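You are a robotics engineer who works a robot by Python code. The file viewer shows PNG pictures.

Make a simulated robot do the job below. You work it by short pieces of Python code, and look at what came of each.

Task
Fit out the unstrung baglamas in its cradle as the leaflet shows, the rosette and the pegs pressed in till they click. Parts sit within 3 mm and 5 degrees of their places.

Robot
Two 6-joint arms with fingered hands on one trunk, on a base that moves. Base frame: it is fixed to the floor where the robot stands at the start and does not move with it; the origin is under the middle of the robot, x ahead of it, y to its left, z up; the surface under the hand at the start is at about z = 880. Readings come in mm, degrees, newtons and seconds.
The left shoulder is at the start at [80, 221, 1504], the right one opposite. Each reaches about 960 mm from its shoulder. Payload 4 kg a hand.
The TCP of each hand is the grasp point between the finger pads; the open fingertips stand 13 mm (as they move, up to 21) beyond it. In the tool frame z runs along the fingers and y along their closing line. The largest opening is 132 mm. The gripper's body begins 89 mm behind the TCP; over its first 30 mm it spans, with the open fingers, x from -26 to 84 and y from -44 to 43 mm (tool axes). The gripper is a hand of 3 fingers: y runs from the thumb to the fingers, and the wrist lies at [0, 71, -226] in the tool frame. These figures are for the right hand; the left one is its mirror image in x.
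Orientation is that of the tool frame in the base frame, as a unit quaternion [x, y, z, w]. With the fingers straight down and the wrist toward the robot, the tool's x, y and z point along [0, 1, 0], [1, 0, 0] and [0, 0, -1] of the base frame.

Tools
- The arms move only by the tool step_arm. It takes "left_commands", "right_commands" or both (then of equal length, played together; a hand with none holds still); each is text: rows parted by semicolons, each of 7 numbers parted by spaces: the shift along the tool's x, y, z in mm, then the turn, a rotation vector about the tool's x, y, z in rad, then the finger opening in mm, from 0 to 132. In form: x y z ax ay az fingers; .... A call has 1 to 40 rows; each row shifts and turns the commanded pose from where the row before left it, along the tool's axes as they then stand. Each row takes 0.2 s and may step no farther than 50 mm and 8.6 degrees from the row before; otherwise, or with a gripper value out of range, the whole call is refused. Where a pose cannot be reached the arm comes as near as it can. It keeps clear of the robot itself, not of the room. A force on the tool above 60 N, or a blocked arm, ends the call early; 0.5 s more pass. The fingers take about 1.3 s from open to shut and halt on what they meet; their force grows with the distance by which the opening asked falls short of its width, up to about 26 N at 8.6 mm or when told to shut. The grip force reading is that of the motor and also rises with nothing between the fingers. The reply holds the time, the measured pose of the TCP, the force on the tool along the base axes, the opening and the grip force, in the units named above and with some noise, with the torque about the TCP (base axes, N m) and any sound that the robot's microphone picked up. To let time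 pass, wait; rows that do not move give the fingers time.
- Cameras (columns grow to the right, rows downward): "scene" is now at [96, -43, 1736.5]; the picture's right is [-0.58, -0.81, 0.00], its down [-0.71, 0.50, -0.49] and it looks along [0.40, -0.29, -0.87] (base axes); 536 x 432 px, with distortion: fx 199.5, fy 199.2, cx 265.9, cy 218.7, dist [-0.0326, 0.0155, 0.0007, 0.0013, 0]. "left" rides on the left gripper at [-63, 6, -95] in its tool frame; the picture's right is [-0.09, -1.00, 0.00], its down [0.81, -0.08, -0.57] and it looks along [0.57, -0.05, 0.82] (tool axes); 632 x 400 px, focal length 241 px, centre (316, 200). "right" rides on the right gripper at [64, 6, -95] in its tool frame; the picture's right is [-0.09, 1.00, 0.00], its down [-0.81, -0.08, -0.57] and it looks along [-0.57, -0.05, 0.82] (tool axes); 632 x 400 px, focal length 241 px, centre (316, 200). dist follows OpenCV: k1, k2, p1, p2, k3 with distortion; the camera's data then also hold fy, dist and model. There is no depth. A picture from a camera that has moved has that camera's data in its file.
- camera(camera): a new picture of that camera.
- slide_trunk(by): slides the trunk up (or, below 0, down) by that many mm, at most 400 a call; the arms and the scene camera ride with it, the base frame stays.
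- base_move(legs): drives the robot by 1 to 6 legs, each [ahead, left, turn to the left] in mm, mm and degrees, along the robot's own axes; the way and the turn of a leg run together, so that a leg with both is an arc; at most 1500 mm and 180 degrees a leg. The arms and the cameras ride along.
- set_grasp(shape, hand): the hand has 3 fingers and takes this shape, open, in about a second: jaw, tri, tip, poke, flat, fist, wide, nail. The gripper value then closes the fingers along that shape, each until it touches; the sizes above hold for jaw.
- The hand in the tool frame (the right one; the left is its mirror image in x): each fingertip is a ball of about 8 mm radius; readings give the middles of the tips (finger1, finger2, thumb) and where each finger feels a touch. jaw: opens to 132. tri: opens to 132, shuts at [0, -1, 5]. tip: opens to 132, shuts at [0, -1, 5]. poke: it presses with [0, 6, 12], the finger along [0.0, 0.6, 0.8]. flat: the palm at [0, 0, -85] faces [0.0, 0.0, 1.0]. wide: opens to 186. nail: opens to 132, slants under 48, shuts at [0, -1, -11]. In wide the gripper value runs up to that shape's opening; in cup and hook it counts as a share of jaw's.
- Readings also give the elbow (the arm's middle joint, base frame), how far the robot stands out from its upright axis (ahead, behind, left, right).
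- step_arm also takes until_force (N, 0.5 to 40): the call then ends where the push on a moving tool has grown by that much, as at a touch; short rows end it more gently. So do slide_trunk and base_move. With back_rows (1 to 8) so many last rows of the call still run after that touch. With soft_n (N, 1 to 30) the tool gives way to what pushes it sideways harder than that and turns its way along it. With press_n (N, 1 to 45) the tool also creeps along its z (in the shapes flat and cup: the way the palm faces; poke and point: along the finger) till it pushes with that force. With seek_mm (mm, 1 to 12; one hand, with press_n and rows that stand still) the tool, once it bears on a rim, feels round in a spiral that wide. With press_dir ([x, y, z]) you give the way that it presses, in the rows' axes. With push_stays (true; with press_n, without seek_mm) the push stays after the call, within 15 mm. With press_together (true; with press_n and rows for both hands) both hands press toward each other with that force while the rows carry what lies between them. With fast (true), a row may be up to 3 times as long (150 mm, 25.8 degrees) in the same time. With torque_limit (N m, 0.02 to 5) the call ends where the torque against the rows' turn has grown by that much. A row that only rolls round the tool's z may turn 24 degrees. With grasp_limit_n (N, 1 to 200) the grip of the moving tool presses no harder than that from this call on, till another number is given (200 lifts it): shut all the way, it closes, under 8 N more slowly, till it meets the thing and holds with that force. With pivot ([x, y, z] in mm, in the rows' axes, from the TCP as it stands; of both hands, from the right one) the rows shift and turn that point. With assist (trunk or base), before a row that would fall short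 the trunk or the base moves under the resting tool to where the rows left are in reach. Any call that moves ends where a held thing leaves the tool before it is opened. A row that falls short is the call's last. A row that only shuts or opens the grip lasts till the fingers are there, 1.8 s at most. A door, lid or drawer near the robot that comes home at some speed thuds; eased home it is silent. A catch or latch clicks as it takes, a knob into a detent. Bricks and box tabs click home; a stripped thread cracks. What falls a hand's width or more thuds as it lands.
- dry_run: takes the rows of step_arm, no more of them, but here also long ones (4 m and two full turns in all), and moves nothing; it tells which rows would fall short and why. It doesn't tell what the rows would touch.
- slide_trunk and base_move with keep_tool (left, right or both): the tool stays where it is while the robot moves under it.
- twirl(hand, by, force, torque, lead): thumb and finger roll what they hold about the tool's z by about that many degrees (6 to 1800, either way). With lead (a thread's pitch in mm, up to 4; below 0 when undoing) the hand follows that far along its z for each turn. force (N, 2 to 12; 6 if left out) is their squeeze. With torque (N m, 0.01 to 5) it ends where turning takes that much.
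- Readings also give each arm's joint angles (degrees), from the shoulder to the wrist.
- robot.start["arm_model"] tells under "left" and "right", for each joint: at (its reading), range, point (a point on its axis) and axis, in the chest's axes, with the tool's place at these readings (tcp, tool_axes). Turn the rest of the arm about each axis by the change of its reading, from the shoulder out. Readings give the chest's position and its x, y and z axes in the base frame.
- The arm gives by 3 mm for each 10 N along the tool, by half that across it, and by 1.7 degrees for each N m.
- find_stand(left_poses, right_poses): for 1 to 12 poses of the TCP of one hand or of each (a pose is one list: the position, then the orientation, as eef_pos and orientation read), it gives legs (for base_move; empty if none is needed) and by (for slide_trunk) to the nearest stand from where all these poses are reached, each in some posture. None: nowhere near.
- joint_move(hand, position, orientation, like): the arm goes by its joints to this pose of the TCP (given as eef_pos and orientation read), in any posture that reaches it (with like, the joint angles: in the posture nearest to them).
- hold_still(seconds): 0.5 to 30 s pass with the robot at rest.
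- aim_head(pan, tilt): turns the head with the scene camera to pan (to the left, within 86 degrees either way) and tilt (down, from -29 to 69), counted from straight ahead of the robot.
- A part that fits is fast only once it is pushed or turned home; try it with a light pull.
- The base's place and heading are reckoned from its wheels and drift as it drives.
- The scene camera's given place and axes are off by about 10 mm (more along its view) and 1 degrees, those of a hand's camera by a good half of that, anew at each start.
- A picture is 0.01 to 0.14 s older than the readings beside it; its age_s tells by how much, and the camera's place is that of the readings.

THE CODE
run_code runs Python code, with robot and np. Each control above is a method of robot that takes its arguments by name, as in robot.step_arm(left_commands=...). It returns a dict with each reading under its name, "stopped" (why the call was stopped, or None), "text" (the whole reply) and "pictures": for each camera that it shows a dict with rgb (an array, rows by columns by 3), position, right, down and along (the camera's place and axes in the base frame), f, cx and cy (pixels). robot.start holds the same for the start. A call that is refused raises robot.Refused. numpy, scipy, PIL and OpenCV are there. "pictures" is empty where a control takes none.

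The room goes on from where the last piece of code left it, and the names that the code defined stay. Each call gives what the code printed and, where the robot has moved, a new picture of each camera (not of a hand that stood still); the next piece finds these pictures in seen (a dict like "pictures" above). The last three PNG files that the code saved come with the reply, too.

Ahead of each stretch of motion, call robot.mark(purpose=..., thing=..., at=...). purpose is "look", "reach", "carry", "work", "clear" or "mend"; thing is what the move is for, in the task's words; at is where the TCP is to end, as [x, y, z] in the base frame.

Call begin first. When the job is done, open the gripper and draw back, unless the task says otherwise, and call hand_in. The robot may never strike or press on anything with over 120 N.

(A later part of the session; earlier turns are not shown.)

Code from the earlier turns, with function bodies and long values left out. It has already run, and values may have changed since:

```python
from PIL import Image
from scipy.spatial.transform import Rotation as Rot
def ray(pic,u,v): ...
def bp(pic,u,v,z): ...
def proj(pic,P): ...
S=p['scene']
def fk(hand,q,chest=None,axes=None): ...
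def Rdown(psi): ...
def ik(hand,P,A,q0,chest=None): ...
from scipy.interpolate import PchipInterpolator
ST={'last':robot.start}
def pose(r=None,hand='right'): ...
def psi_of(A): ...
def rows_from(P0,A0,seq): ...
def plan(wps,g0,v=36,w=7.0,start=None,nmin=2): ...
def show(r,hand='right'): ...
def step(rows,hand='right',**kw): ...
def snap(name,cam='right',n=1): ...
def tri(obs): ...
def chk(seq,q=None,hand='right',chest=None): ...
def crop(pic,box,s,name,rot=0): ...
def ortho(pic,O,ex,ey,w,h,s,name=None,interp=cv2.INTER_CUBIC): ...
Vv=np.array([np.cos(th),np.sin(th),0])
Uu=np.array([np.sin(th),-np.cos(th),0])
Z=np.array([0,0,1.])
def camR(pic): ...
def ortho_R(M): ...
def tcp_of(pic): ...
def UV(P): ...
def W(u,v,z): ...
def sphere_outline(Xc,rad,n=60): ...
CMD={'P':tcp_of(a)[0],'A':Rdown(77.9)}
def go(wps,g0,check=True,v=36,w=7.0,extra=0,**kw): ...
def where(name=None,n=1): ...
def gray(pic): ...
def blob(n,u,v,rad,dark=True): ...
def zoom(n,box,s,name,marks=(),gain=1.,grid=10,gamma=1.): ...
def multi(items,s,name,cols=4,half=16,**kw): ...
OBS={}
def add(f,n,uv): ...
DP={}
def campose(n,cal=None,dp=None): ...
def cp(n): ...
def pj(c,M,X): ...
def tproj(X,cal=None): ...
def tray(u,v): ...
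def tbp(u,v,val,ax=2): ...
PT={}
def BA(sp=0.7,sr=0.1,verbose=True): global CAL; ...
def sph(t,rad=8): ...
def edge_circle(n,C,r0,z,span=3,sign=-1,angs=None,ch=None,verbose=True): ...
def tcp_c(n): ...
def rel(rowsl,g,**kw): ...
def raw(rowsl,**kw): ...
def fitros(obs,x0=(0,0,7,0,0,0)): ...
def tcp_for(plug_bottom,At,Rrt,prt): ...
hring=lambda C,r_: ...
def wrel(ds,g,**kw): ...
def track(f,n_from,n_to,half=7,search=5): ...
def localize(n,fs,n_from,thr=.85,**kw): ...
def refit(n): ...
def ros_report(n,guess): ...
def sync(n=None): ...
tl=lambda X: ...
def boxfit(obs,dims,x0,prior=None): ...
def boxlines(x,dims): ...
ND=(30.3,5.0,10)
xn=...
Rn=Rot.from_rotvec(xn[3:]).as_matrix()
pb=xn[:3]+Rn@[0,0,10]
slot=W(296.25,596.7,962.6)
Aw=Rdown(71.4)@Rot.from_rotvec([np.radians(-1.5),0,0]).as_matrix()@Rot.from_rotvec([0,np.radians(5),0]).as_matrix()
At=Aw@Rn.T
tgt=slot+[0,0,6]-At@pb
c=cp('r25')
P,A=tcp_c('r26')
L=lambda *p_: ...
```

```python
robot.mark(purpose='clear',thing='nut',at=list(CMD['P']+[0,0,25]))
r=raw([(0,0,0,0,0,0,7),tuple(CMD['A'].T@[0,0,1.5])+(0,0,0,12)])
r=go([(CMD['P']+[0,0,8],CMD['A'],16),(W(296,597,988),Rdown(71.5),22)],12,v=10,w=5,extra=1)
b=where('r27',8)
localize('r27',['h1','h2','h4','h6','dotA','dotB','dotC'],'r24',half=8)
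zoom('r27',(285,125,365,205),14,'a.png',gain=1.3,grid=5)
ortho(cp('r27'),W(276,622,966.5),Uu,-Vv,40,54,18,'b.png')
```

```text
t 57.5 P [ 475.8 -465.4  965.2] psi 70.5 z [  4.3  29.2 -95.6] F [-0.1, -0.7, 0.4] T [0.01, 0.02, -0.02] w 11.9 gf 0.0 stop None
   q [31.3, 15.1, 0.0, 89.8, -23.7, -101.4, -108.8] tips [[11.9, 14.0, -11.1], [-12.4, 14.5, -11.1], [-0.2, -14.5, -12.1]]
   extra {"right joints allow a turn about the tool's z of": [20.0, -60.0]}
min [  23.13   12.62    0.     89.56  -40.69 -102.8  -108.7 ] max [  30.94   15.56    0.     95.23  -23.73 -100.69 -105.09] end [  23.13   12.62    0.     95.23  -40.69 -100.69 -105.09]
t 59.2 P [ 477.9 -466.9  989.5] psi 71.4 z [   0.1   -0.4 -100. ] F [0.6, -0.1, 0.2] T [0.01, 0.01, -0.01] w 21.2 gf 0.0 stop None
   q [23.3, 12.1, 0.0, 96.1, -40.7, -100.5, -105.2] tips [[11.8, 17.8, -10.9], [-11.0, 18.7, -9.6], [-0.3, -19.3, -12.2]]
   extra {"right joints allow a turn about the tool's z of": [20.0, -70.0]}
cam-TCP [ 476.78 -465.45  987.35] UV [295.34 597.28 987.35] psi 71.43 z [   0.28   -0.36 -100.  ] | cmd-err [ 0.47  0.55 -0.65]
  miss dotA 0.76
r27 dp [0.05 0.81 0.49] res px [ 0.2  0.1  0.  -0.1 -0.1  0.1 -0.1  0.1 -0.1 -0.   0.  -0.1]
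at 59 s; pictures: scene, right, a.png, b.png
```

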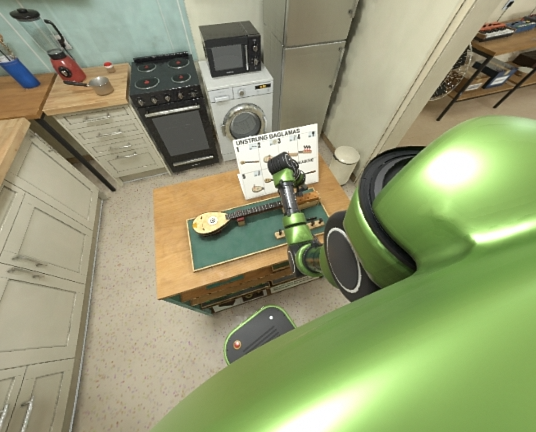

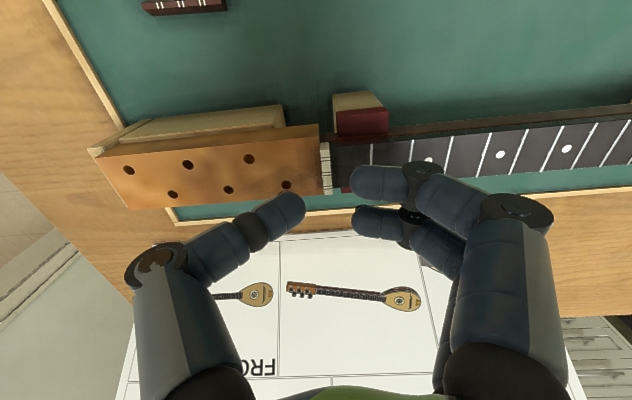

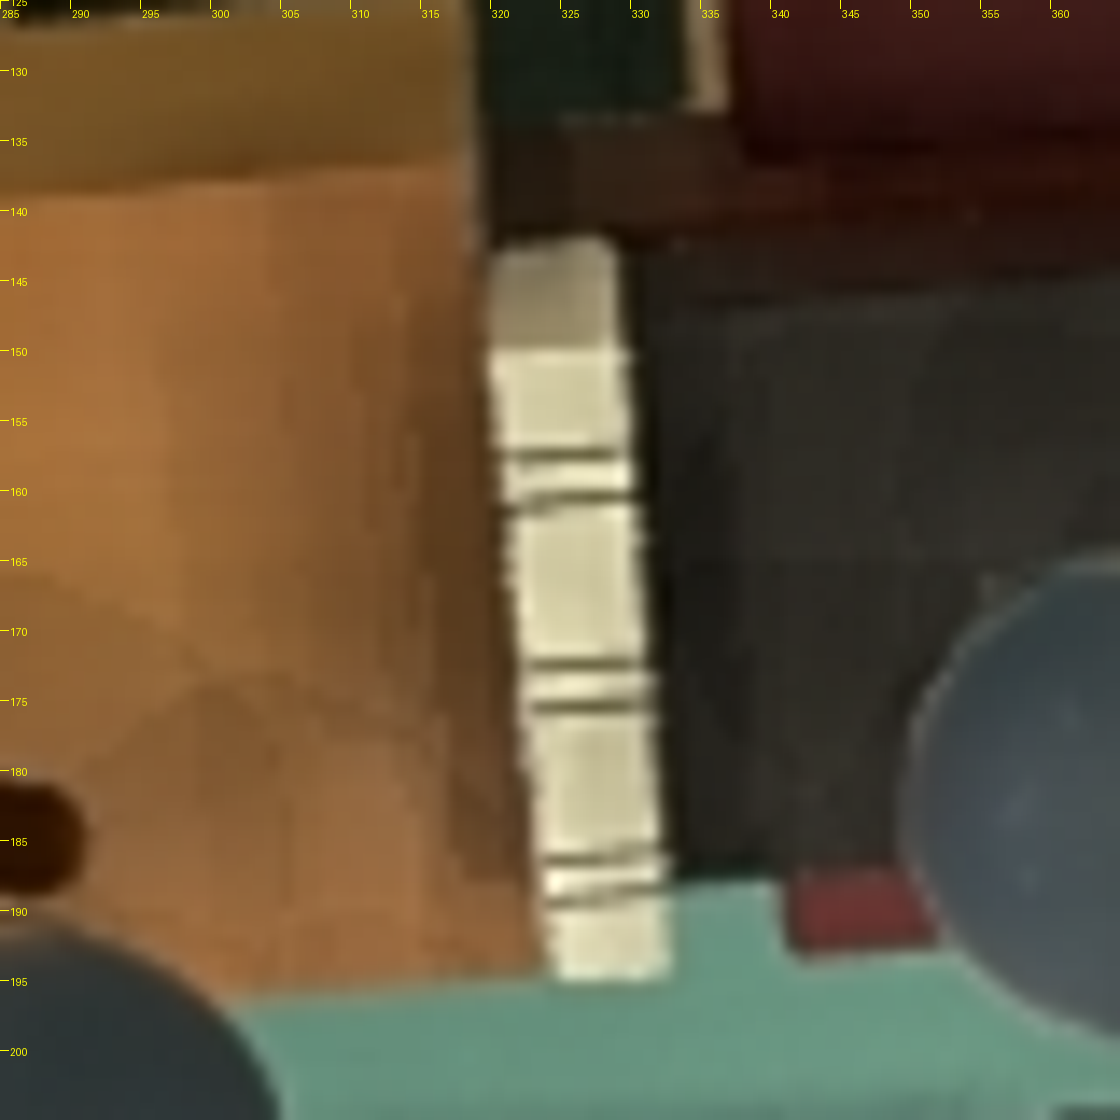

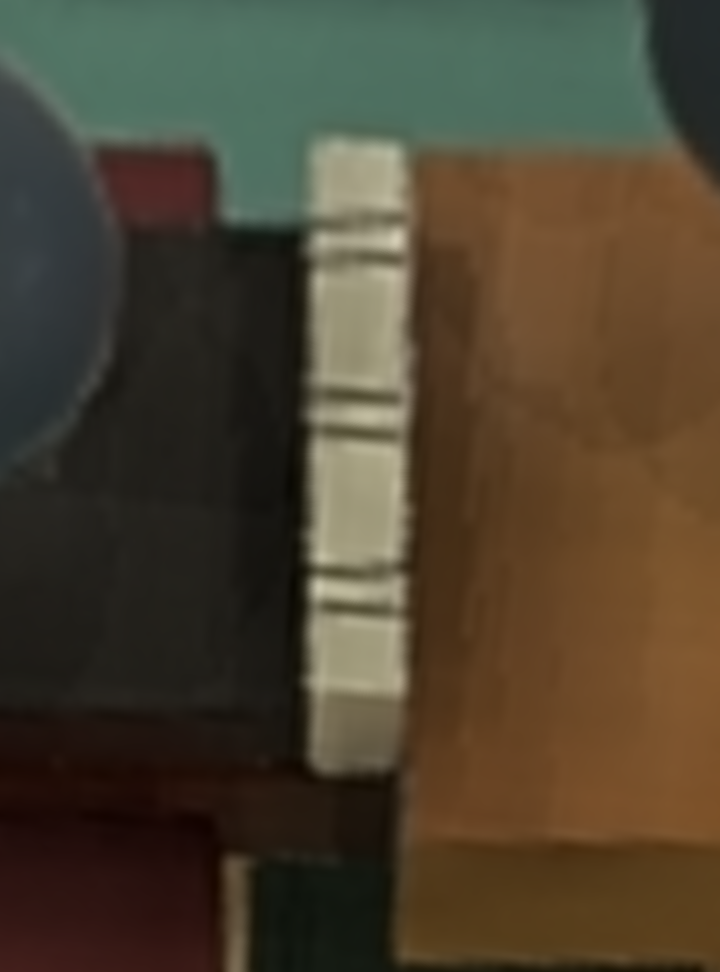

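```python
c=cp('r27')
for z in(966,967): print(UV(bp(c,324.8,149.9,z)),UV(bp(c,328.7,195,z)),UV(bp(c,324.3,142.5,z-10)))
sync('r27')
robot.mark(purpose='work',thing='nut',at=list(W(312.5,596.6,964)))
r=go([(W(312.3,599,967.5),Rdown(71.5),22)],22,v=10,extra=1)
r=step('0 0 1.5 0 0 0 22; 0 0 0.5 0 0 0 22; 0 0 0 0 0 0 22; 0 0 0 0 0 0 22; 0 0 0 0 0 0 22',press_n=2.5)
b=where('r28',8)
localize('r28',['h2','h4','h6','dotB','dotC'],'r27',half=8); print(UV(tcp_c('r28')[0]))
ortho(cp('r28'),W(276,622,966.2),Uu,-Vv,40,54,18,'b.png')
```

```text
[295.79 583.72 966.  ] [295.97 614.53 966.  ] [295.86 583.39 956.  ]
[295.77 583.28 967.  ] [295.95 613.84 967.  ] [295.84 582.99 957.  ]
min [  23.24   12.6     0.     91.71  -40.77 -100.03 -104.76] max [  25.16   12.66    0.     94.74  -40.01  -96.78 -104.31] end [  25.16   12.66    0.     91.71  -40.01  -96.78 -104.31]
t 60.6 P [ 471.4 -483.5  968.5] psi 71.5 z [  -0.6   -0.1 -100. ] F [-0.1, -0.1, -0.9] T [0.0, 0.0, 0.04] w 21.2 gf 0.1 stop None
   q [25.5, 12.2, 0.0, 92.6, -40.0, -97.0, -105.0] tips [[11.8, 17.8, -10.9], [-11.0, 18.7, -9.6], [-0.3, -19.3, -12.2]]
   extra {"right joints allow a turn about the tool's z of": [30.0, -60.0]}
t 62.1 P [ 471.  -482.9  965.9] psi 71.5 z [  -0.4   -0.1 -100. ] F [-1.0, -0.1, 3.9] T [0.11, 0.02, 0.06] w 21.4 gf 0.0 stop None
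   q [25.6, 12.1, 0.0, 92.0, -39.9, -96.4, -104.6] tips [[11.8, 17.8, -10.9], [-12.6, 17.9, -10.6], [-0.3, -19.3, -12.2]]
   extra {'left_mean force': [-0.1, 0.04, -0.12], 'right_mean force': [-0.19, -0.27, 2.7], 'right_touch': [[10.4, 17.8, -2.8], [-11.9, 18.2, -3.2], None], "right joints allow a turn about the tool's z of": [30.0, -60.0]}
cam-TCP [ 471.1  -483.55  964.79] UV [314.31 597.46 964.79] psi 71.51 z [  -0.37   -0.02 -100.  ] | cmd-err [-2.08 -1.43 -2.71]
  miss dotC 0.0
r28 dp [-1.13  0.73 -0.42] res px [ 0.2 -0.2  0.   0.2 -0.   0.1 -0.  -0. ]
[313.17 598.2  964.36]
at 62 s; pictures: scene, right, b.png
```

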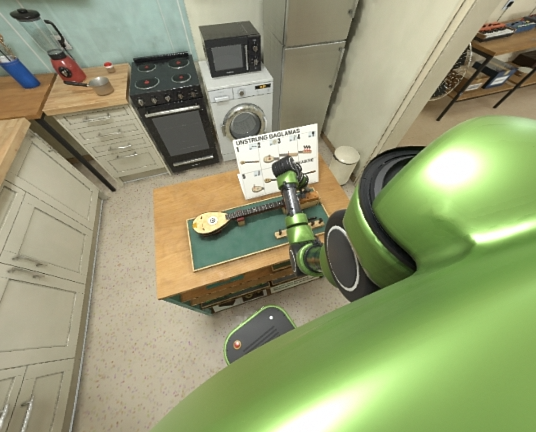

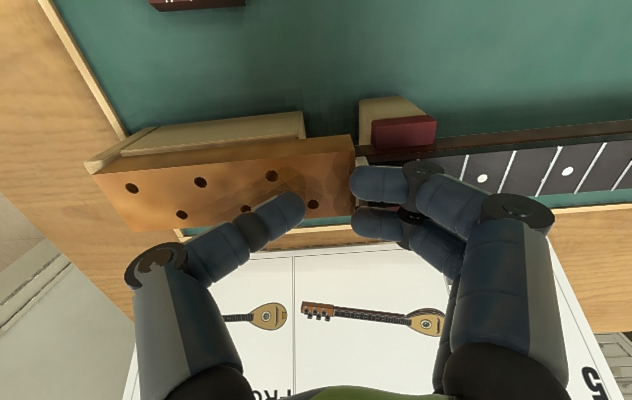

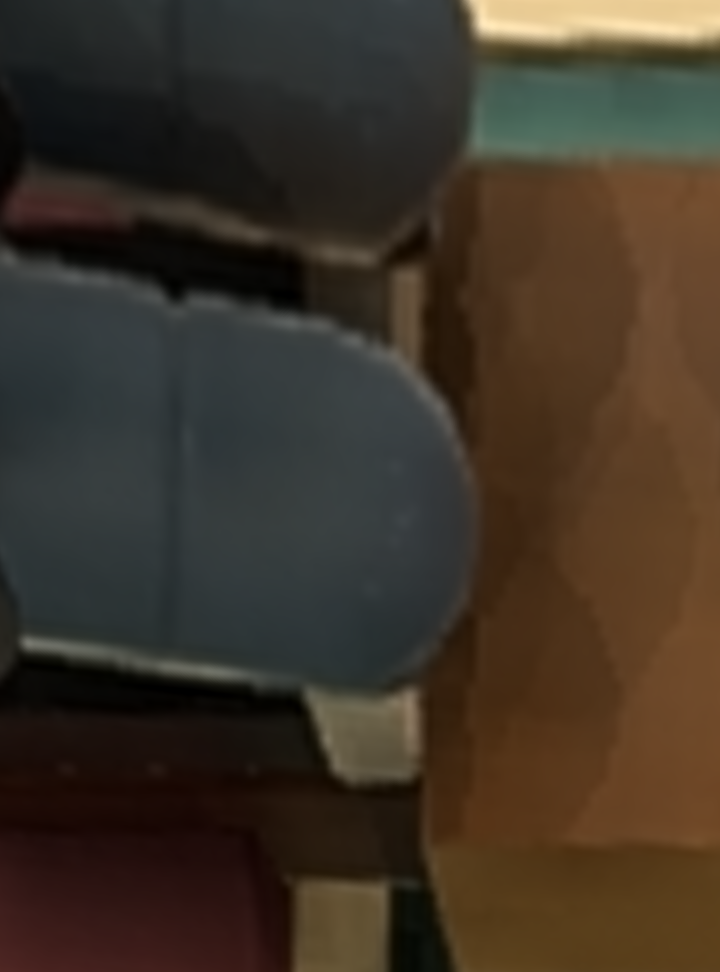

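```python
zoom('r28',(345,145,385,180),16,'a.png',gain=1.5,grid=5)
r=step('0.8 0 0 0 0 0 22; 0.8 0 0 0 0 0 22; 0.6 0 0 0 0 0 22; 0 0 0 0 0 0 22',press_n=2.5)
b=where('r29',8)
localize('r29',['h2','h4','h6','dotB'],'r28',half=8); print(UV(tcp_c('r29')[0]))
i1=ortho(cp('r28'),W(286,596,957),Uu,-Vv,20,20,30); i2=ortho(cp('r29'),W(286,596,957),Uu,-Vv,20,20,30)
Image.fromarray(np.clip(np.hstack([i1,i2])*1.6,0,255).astype(np.uint8)).save('b.png')
```

```text
t 63.1 P [ 471.  -483.   965.9] psi 71.5 z [  -0.4   -0.1 -100. ] F [0.4, -1.2, 2.7] T [0.07, -0.01, -0.05] w 21.1 gf 0.1 stop None
   q [25.7, 11.9, 0.0, 92.6, -39.9, -96.6, -104.8] tips [[11.9, 19.1, -10.0], [-11.5, 18.9, -10.3], [-0.3, -19.3, -12.2]]
   extra {'right_touch': [[10.1, 18.0, -2.3], [-11.9, 17.9, -3.1], None], "right joints allow a turn about the tool's z of": [30.0, -60.0]}
cam-TCP [ 469.97 -482.4   965.72] UV [313.56 596.04 965.72] psi 71.44 z [  -0.26    0.1  -100.  ] | cmd-err [-3.2  -0.29 -1.78]
r29 dp [-0.25  0.72 -0.39] res px [ 0.1 -0.2  0.1  0.3 -0.1  0.1 -0.1 -0.2]
[313.31 596.76 965.33]
at 63 s; pictures: scene, a.png, b.png
```

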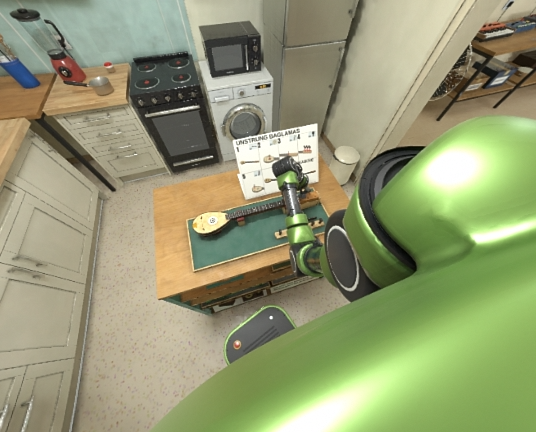

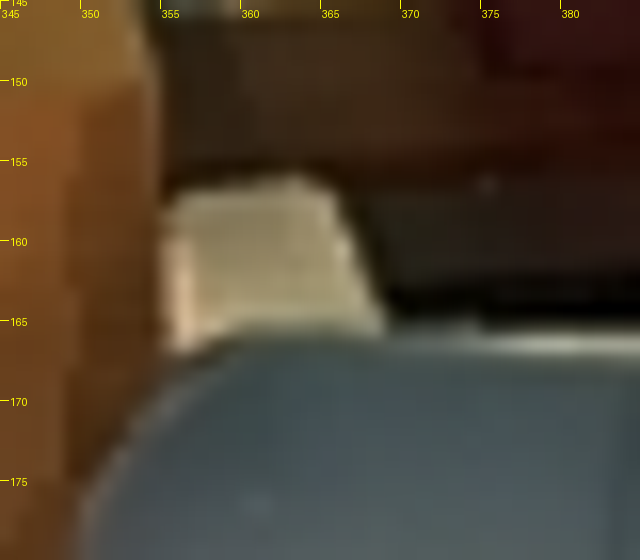

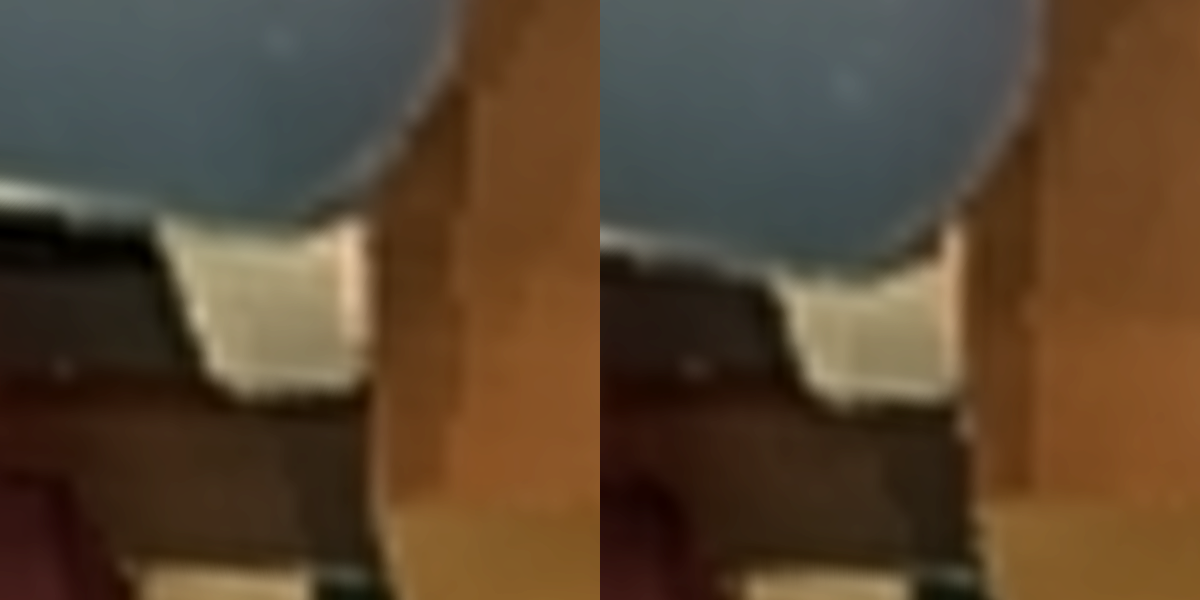

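```python
c1=cp('r1'); c4=cp('r4')
# rack collars
zoom('r1',(410,30,500,85),16,'a.png',gain=1.6,grid=5,gamma=.8)
print(UV(PT['rackFL']),UV(PT['rackNL']))
for uv in[(254.5,98),(192,0.5)]: print(UV(bp(c4,*uv,909.5)))
req=[(W(193,467.5,937),72),(W(193,467.5,960),72),(W(215,490,1000),85),(W(393,467.5,937),72),(W(393,467.5,960),72),(W(322,606,990),162),(W(322,606,1020),162),(W(416,586,990),162),(W(416,586,1020),162),(W(372,507,895),160)]
ch0=np.array(ST['last']['chest position'])
def margins(ch,dpsi=0,req=req):
    out=[]
    for P,psi in req:
        if dpsi and psi<100: psi=dpsi+(72-psi)+72
        q,e=ik('right',P,Rdown(psi),[10,10,0,90,-25 if not dpsi else 25,-90,(-psi-10) if not dpsi else (330-psi)],ch); out.append(q)
    out=np.array(out); return out
for du in (250,300,350,400):
  for dv in(0,-60):
    for dz in (0,60):
        o=margins(ch0+W(du,dv,dz)); print(du,dv,dz,'j4',o[:,3].min().round(),o[:,3].max().round(),'j6',o[:,5].min().round(),'j7',o[:,6].min().round(),o[:,6].max().round())
o=margins(ch0+[0,0,80],180); print(o)
print('base front',[UV(bp(S,u,v,z)) for u,v,z in((228,340,250),(270,305,250),(294,322,250))])
print('blue',[bp(cp('r0'),75,190,z) for z in(0,300)],[bp(cp('r0'),0,128,z) for z in(0,300)],'table',UV(bp(cp('r0'),42,147,885)))
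```

```text
[177.27 482.51 909.56] [176.92 452.67 908.33]
[197.87 468.08 909.5 ]
[235.82 468.47 909.5 ]
250 0 0 j4 89.0 115.0 j6 -128.0 j7 -178.0 -60.0
250 0 60 j4 79.0 107.0 j6 -120.0 j7 -177.0 -54.0
250 -60 0 j4 80.0 104.0 j6 -123.0 j7 -178.0 -63.0
250 -60 60 j4 68.0 96.0 j6 -115.0 j7 -178.0 -56.0
300 0 0 j4 82.0 114.0 j6 -128.0 j7 -171.0 -54.0
300 0 60 j4 71.0 106.0 j6 -120.0 j7 -169.0 -48.0
300 -60 0 j4 71.0 103.0 j6 -123.0 j7 -172.0 -57.0
300 -60 60 j4 59.0 95.0 j6 -114.0 j7 -170.0 -51.0
350 0 0 j4 72.0 111.0 j6 -128.0 j7 -164.0 -48.0
350 0 60 j4 60.0 104.0 j6 -119.0 j7 -162.0 -43.0
350 -60 0 j4 61.0 101.0 j6 -122.0 j7 -166.0 -51.0
350 -60 60 j4 46.0 93.0 j6 -112.0 j7 -164.0 -45.0
400 0 0 j4 60.0 108.0 j6 -126.0 j7 -158.0 -43.0
400 0 60 j4 45.0 101.0 j6 -118.0 j7 -155.0 -37.0
400 -60 0 j4 46.0 98.0 j6 -121.0 j7 -160.0 -44.0
400 -60 60 j4 12.0 90.0 j6 -114.0 j7 -157.0 -35.0
[[  31.97   -6.96    0.     95.97   39.06  -98.16   78.58]
 [  31.97   -7.3     0.    100.14   39.47 -101.13   81.04]
 [  34.96   -5.53    0.    105.05   40.6   -99.82   93.16]
 [  58.92    7.8     0.     79.45   31.73 -112.57   54.83]
 [  58.92    7.34    0.     83.89   32.69 -115.93   57.15]
 [  37.51    5.11    0.     91.62   14.48  -59.21  157.29]
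 [  37.51    5.34    0.     96.34   13.82  -64.02  158.66]
 [  50.07    8.7     0.     87.17   22.65  -62.39  143.41]
 [  50.07    8.86    0.     91.96   21.77  -66.98  145.49]
 [  50.49   -3.71    0.     85.56   25.63  -48.94  138.23]]
base front [array([-233.78,  128.91,  250.  ]), array([ 88.79, 247.08, 250.  ]), array([208.13,  98.53, 250.  ])]
blue [array([ -967.88, -1237.44,     0.  ]), array([ -589.72, -1079.15,   300.  ])] [array([-1095.42,  -853.82,     0.  ]), array([-685.05, -792.4 ,  300.  ])] table [621.26 359.18 885.  ]
at 63 s; pictures: a.png
```

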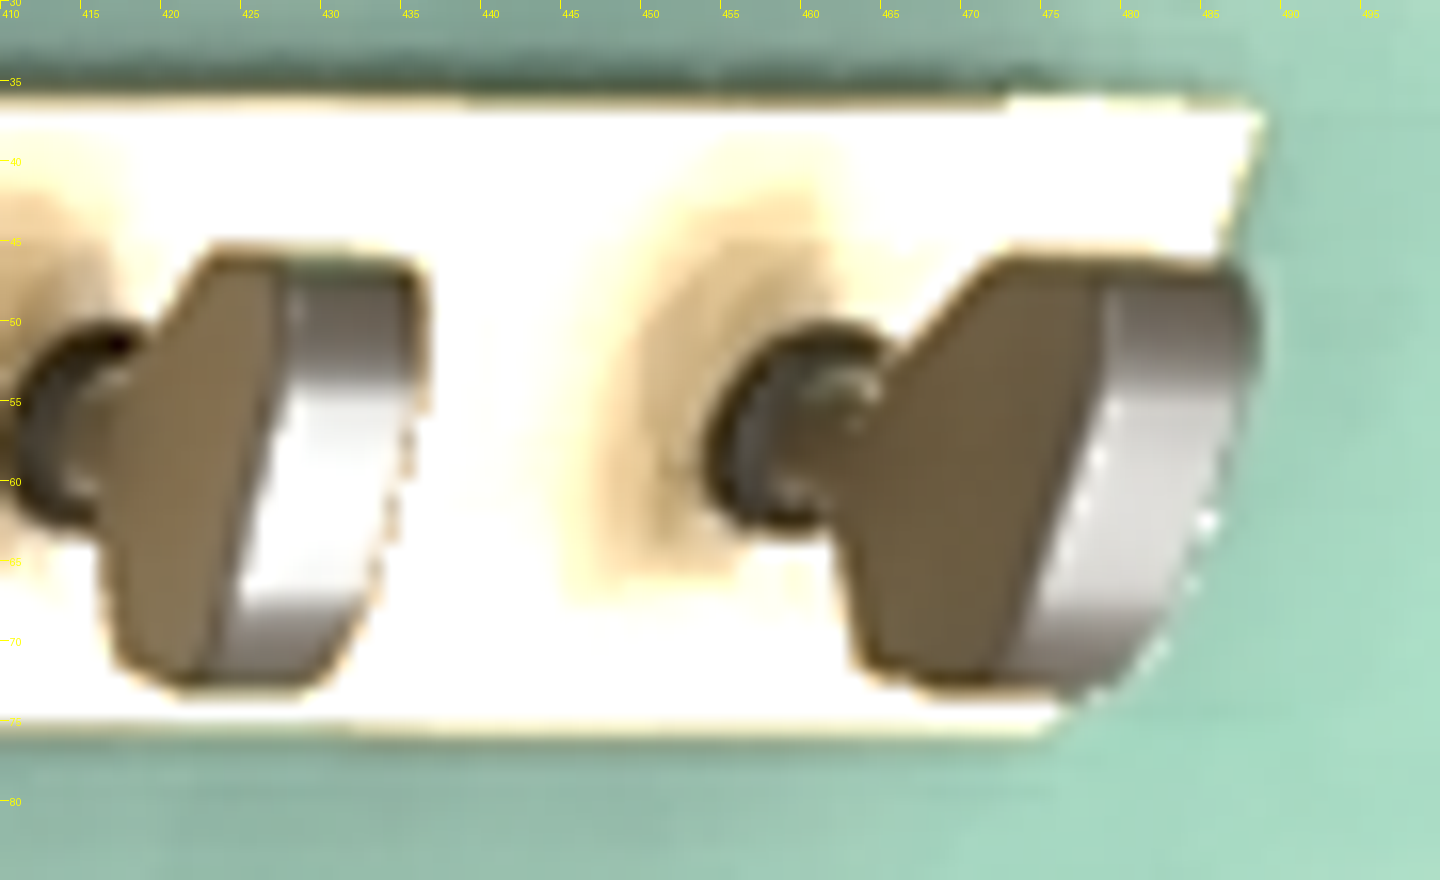

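```python
robot.mark(purpose='clear',thing='nut',at=list(W(313,597,1045)))
r=robot.slide_trunk(by=80); ST['last']=r; show(r); print(r['chest position'],r['trunk travel left (down, up)'])
robot.mark(purpose='reach',thing='peg',at=list(W(198,468,940)))
r=robot.set_grasp(shape='tri',hand='right'); ST['last']=r; show(r)
b=where('r30',8)
localize('r30',['h1','h2','h3','h4','h5','h6','dotA','dotB','dotC'],'r24',half=6)
ortho(cp('r30'),W(276,622,967),Uu,-Vv,40,54,18,'b.png')
crop(b,(120,200,520,400),4,'a.png',180)
```

```text
t 64.6 P [ 468.9 -483.9 1044. ] psi 71.6 z [  -0.6   -0.1 -100. ] F [0.0, -0.3, -0.3] T [0.01, 0.0, 0.02] w 21.3 gf 0.1 stop None
   q [25.6, 11.7, 0.0, 92.5, -40.0, -96.5, -104.7] tips [[12.1, 18.3, -11.4], [-11.9, 18.5, -11.2], [-0.3, -19.3, -12.2]]
[4.7, 0.8, 1583.6] [-836.0, 4.0]
t 65.5 P [ 469.6 -483.4 1045.1] psi 71.5 z [  -0.6   -0.1 -100. ] F [-0.1, 0.6, 1.1] T [0.02, -0.03, 0.01] w 130.2 gf 0.1 stop None
   q [25.6, 11.7, 0.0, 92.6, -40.0, -96.6, -104.8] tips [[12.2, 73.0, 5.9], [-12.4, 72.8, 6.7], [0.0, -72.1, 4.0]]
cam-TCP [ 468.5  -481.43 1044.37] UV [ 313.09  594.34 1044.37] psi 71.43 z [  -0.74   -0.02 -100.  ] | cmd-err [-4.67  0.69 76.87]
r30 dp [-0.42  1.7  -0.28] res px [ 0.   0.2  0.1 -0.1 -0.  -0.1 -0.   0.2  0.2 -0.1 -0.1  0.  -0.1  0.1  0.  -0.1 -0.1  0. ]
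at 66 s; pictures: scene, right, left, b.png, a.png
```

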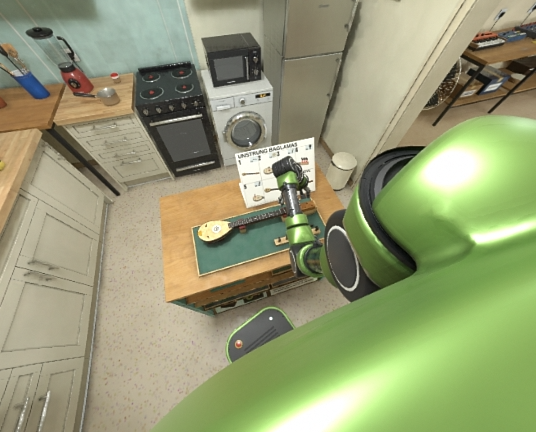

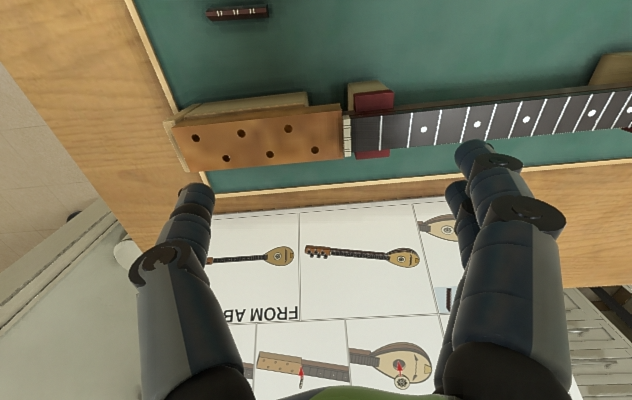

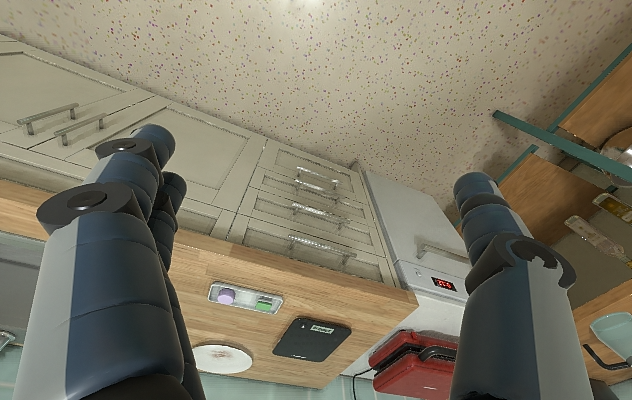

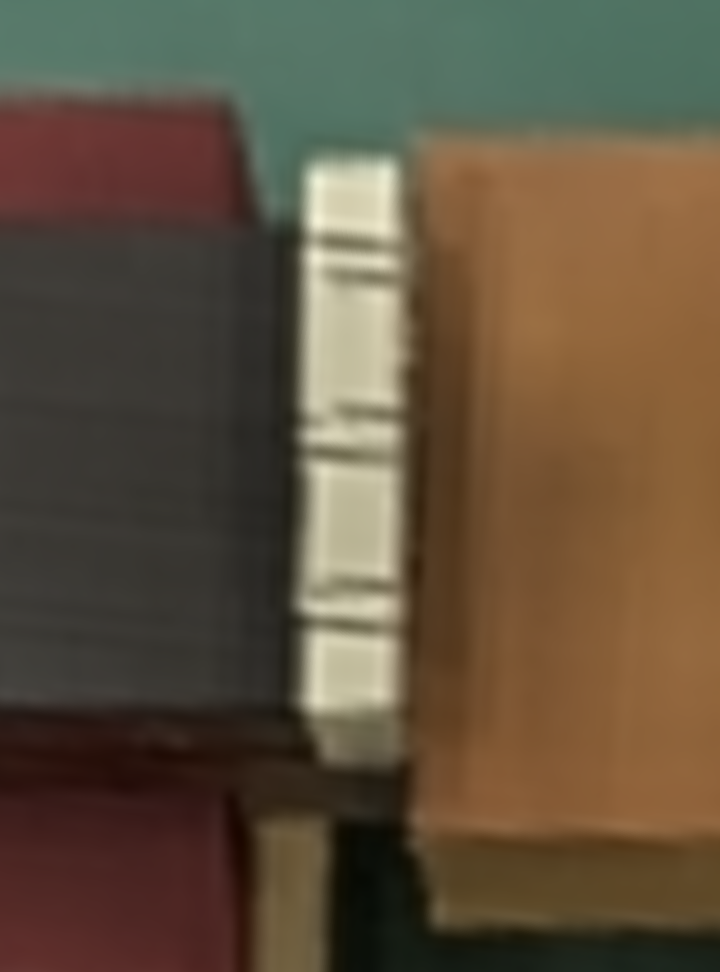

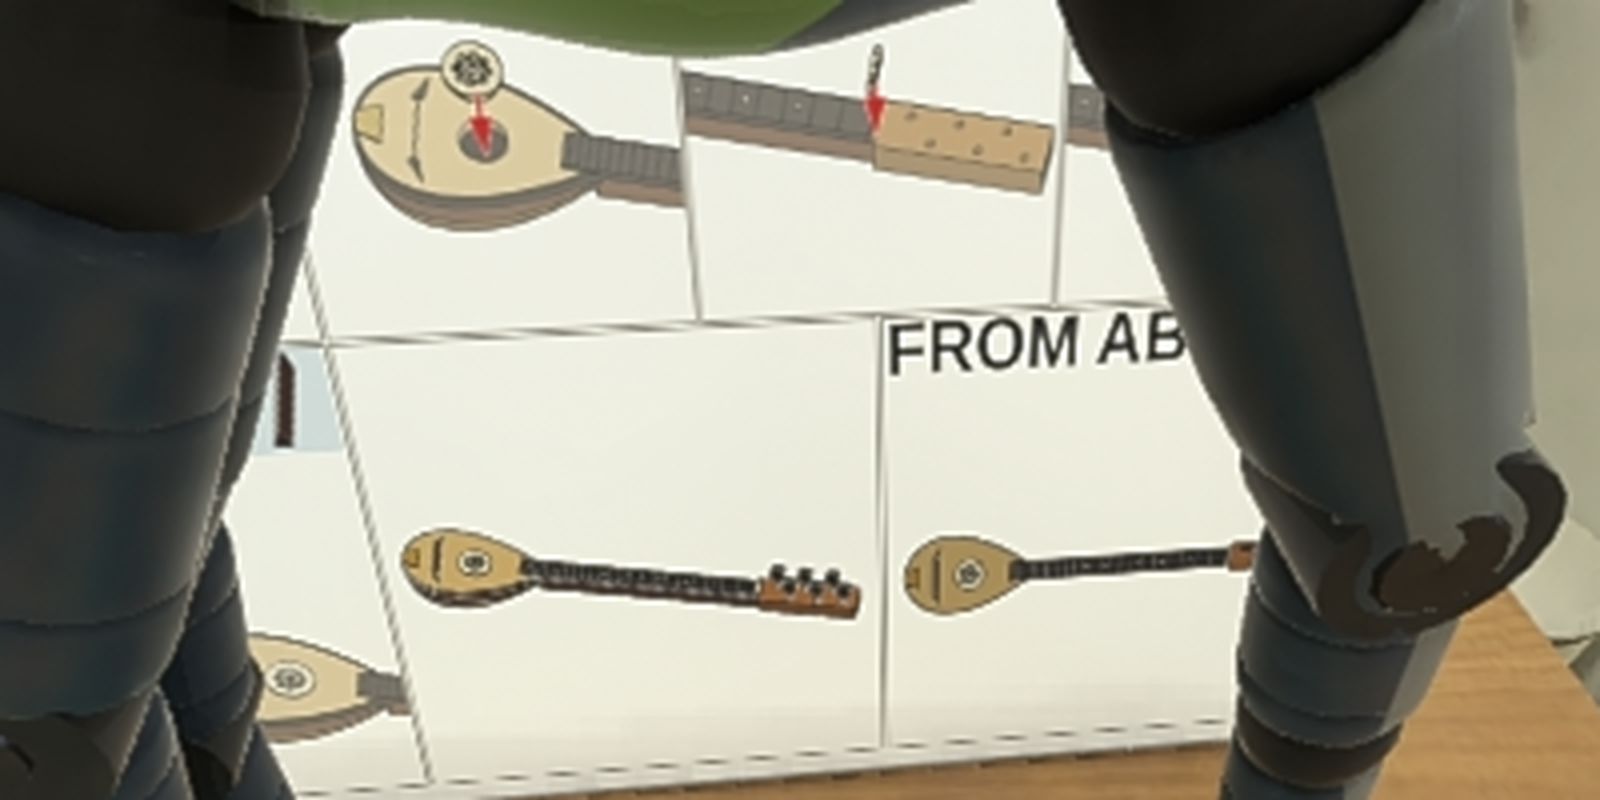

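```python
sync('r30')
def jplan(qs,g0,g1,start=None,w=7.5,v=36):
    ch=np.array(ST['last']['chest position']); qs=np.array(qs,float)
    f=PchipInterpolator(np.linspace(0,1,len(qs)),qs); ss=np.linspace(0,1,25)
    return [(fk('right',f(s_),ch)[:2]) for s_ in ss],ss
ch=np.array(ST['last']['chest position'])
PEG=[W(197.9+37.9*i,468.0,948) for i in range(6)]
hov=PEG[0]+[0,0,30]
qa,_=ik('right',CMD['P'],CMD['A'],ST['last']['right_joint angles'],ch); qb,_=ik('right',hov,Rdown(252),[32,-7,0,100,39,-100,80],ch); print(qa,qb)
qm=(qa+qb)/2+[0,3,0,3,0,-10,0]
ps,ss=jplan([qa,qm,qb],0,0)
for (P,A),s_ in list(zip(ps,ss))[::2]: print(round(s_,2),UV(P),'psi %.0f tilt %.0f'%(psi_of(A),np.degrees(np.arccos(-A[2,2]))),'cam',UV(P+A@[84,0,-89]),'low',min((P+A@np.array(t_))[2] for t_ in([0,70,14],[0,-70,14])).round())
```

```text
[  25.14   12.18    0.     91.56  -40.18  -96.55 -104.14] [  32.58   -7.24    0.    103.03   39.83 -103.79   82.5 ]
0.0 [ 312.67  596.05 1044.09] psi 71 tilt 0 cam [ 311.68  512.61 1133.61] low 1030.0
0.08 [ 291.41  609.54 1043.84] psi 58 tilt 10 cam [ 279.08  515.41 1121.06] low 1021.0
0.17 [ 275.99  620.51 1046.33] psi 45 tilt 19 cam [ 248.19  522.81 1114.58] low 1014.0
0.25 [ 266.23  627.82 1049.29] psi 31 tilt 26 cam [ 221.39  533.38 1112.91] low 1009.0
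0.33 [ 261.21  630.87 1050.92] psi 16 tilt 31 cam [ 200.16  545.82 1114.3 ] low 1004.0
0.42 [ 259.58  629.49 1050.  ] psi -1 tilt 34 cam [ 185.19  559.03 1116.92] low 999.0
0.5 [ 259.79  623.84 1045.85] psi -19 tilt 36 cam [ 176.53  572.12 1119.14] low 994.0
0.58 [ 259.81  612.27 1038.12] psi -37 tilt 35 cam [ 173.53  582.72 1119.74] low 987.0
0.67 [ 257.5   593.38 1027.08] psi -53 tilt 32 cam [ 175.11  588.48 1117.45] low 980.0
0.75 [ 251.25  568.09 1013.82] psi -68 tilt 26 cam [ 180.03  588.72 1111.19] low 974.0
0.83 [239.73 537.62 999.93] psi -82 tilt 19 cam [ 186.68  582.91 1100.49] low 968.0
0.92 [222.05 503.57 987.31] psi -95 tilt 10 cam [ 193.26  570.7  1085.51] low 965.0
code63:13: RuntimeWarning: invalid value encountered in arccos
  for (P,A),s_ in list(zip(ps,ss))[::2]: print(round(s_,2),UV(P),'psi %.0f tilt %.0f'%(psi_of(A),np.degrees(np.arccos(-A[2,2]))),'cam',UV(P+A@[84,0,-89]),'low',min((P+A@np.array(t_))[2] for t_ in([0,70,14],[0,-70,14])).round())
1.0 [197.9 468.  978. ] psi -108 tilt nan cam [ 197.9  552.  1067. ] low 964.0
at 66 s; pictures: none, as the robot has not moved
```

```python
wps=[]
for (P,A),s_ in list(zip(ps,ss))[2::2]:
    wps.append((P+np.array([0,0,8])*np.sin(np.pi*s_),ortho_R(A),max(20,130-220*s_)))
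wps[-1]=(hov,Rdown(252),20)
rows,seq=plan(wps,130,w=7.8,start=(CMD['P'],CMD['A'])); print(len(seq)); print(robot.dry_run(right_commands=rows)['text'])
r=go(wps,130,w=7.8,extra=1)
b=where('p1a',8)
tips=np.array(r['right_fingertips'])
zoom('p1a',(230,90,430,250),7,'a.png',[sph(t) for t in tips],gain=1.5,grid=10)
```

```text
27
every row is in reach
right fingertips at the last pose, as now bent (base frame): [[372.0, -407.0, 973.0], [349.0, -400.0, 973.0], [406.0, -266.0, 974.0]]
min [  25.22   -7.24    0.     91.85  -39.08 -111.67 -101.46] max [ 32.58  12.16   0.   103.21  39.83 -97.39  82.5 ] end [  32.58   -7.24    0.    103.03   39.83 -103.79   82.5 ]
t 71.4 P [ 385.6 -336.   979. ] psi -107.9 z [   0.8    0.1 -100. ] F [-0.1, -0.1, 0.1] T [0.0, 0.01, 0.01] w 19.5 gf 0.0 stop None
   q [33.2, -7.3, 0.0, 103.4, 40.1, -104.0, 81.8] tips [[12.3, 18.2, 4.9], [-12.5, 17.6, 5.4], [-0.2, -18.5, 4.4]]
   extra {"right joints allow a turn about the tool's z of": [80.0, -20.0]}
cam-TCP [ 385.8  -334.64  978.2 ] UV [199.04 470.33 978.2 ] psi -107.91 z [   0.95   -0.19 -100.  ] | cmd-err [ 1.86 -1.81  0.2 ]
at 71 s; pictures: scene, right, a.png
```

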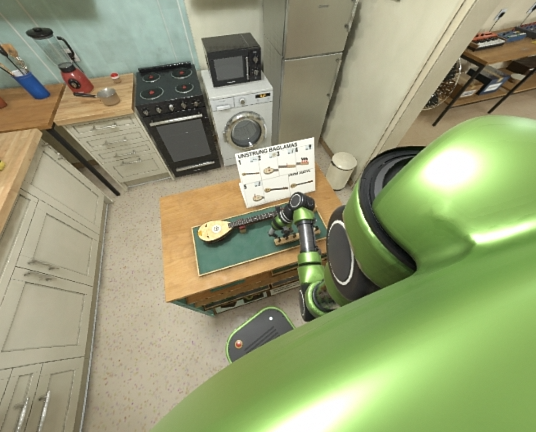

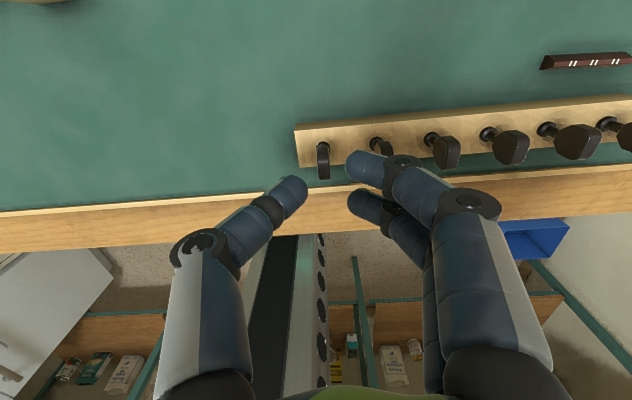

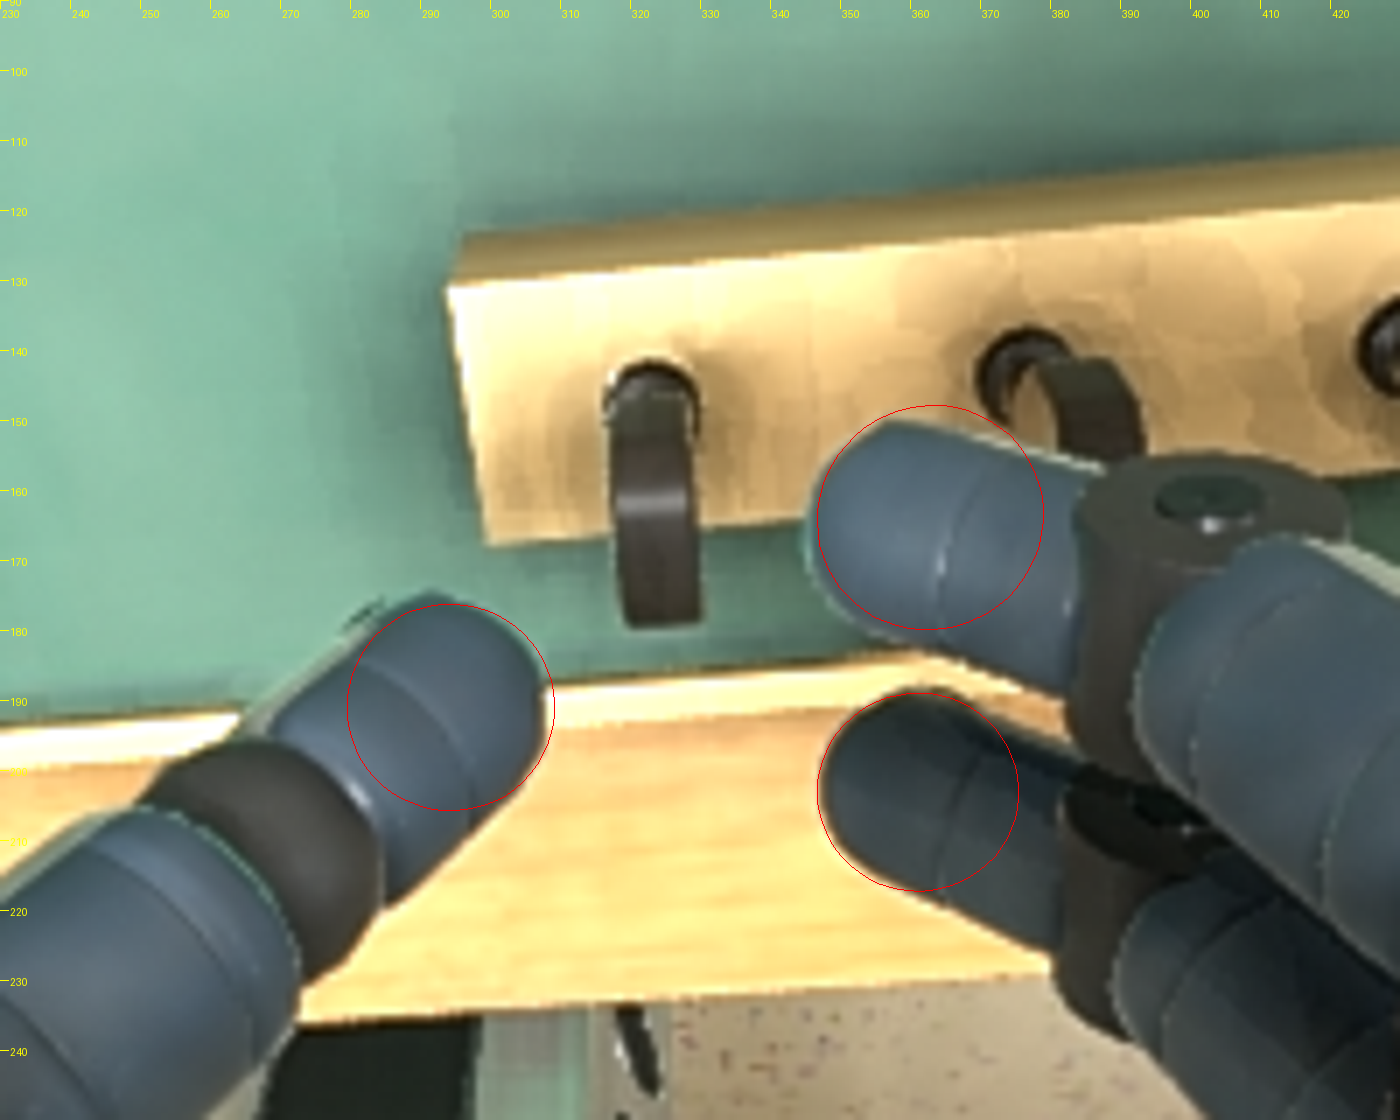

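```python
add('rackFL','p1a',(293.7,130.8)); add('rackNL','p1a',(299.3,168.0))
for n in('r25','r26','r28','r29'):
    for f in OBS: OBS[f].pop(n,None)
BA(verbose=False)
for f in('rackFL','rackNL','h1','h2','h3','h4','h5','h6'): print(f,UV(PT[f]),[round(float(np.linalg.norm(pj(*campose(n),PT[f])[0]-uv)),1) for n,uv in OBS[f].items()])
print(UV(DP['p1a'][:3]))
c=cp('p1a')
i1=ortho(c,W(197.9+37.9*4-3.6,484,955),-Vv,-Z,32,52,16); i2=ortho(c,W(197.9+37.9*3-3.6,484,955),-Vv,-Z,32,52,16); i3=ortho(cp('r1'),W(197.9+3.6,484,955),-Vv,-Z,32,52,16)
Image.fromarray(np.clip(np.hstack([i1,i2,i3])*1.7,0,255).astype(np.uint8)).save('a.png')
zoom('p1a',(410,40,632,180),7,'b.png',gain=1.5,grid=10)
```

```text
cal [  6.17  -4.75 -10.1 ] [ 0.33 -0.02  0.4 ] sd [0.52 0.46 0.63] [0.11 0.14 0.1 ] cost 29.74682315784809
rackFL [176.99 482.2  909.52] [0.6, 0.1, 0.2, 0.1]
rackNL [177.09 452.11 909.79] [0.3, 0.6, 0.2]
h1 [321.8  605.29 963.26] [0.1, 0.2, 0.1, 0.0]
h2 [340.84 585.92 962.2 ] [0.1, 0.0, 0.0, 0.1]
h3 [359.59 605.51 962.71] [0.0, 0.0, 0.0]
h4 [378.36 585.48 962.68] [0.1, 0.1, 0.1, 0.1]
h5 [397.07 605.06 963.05] [0.1, 0.1, 0.2]
h6 [416.04 585.33 962.71] [0.2, 0.0, 0.1, 0.0]
[ 0.22  0.12 -0.19]
at 71 s; pictures: a.png, b.png
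```

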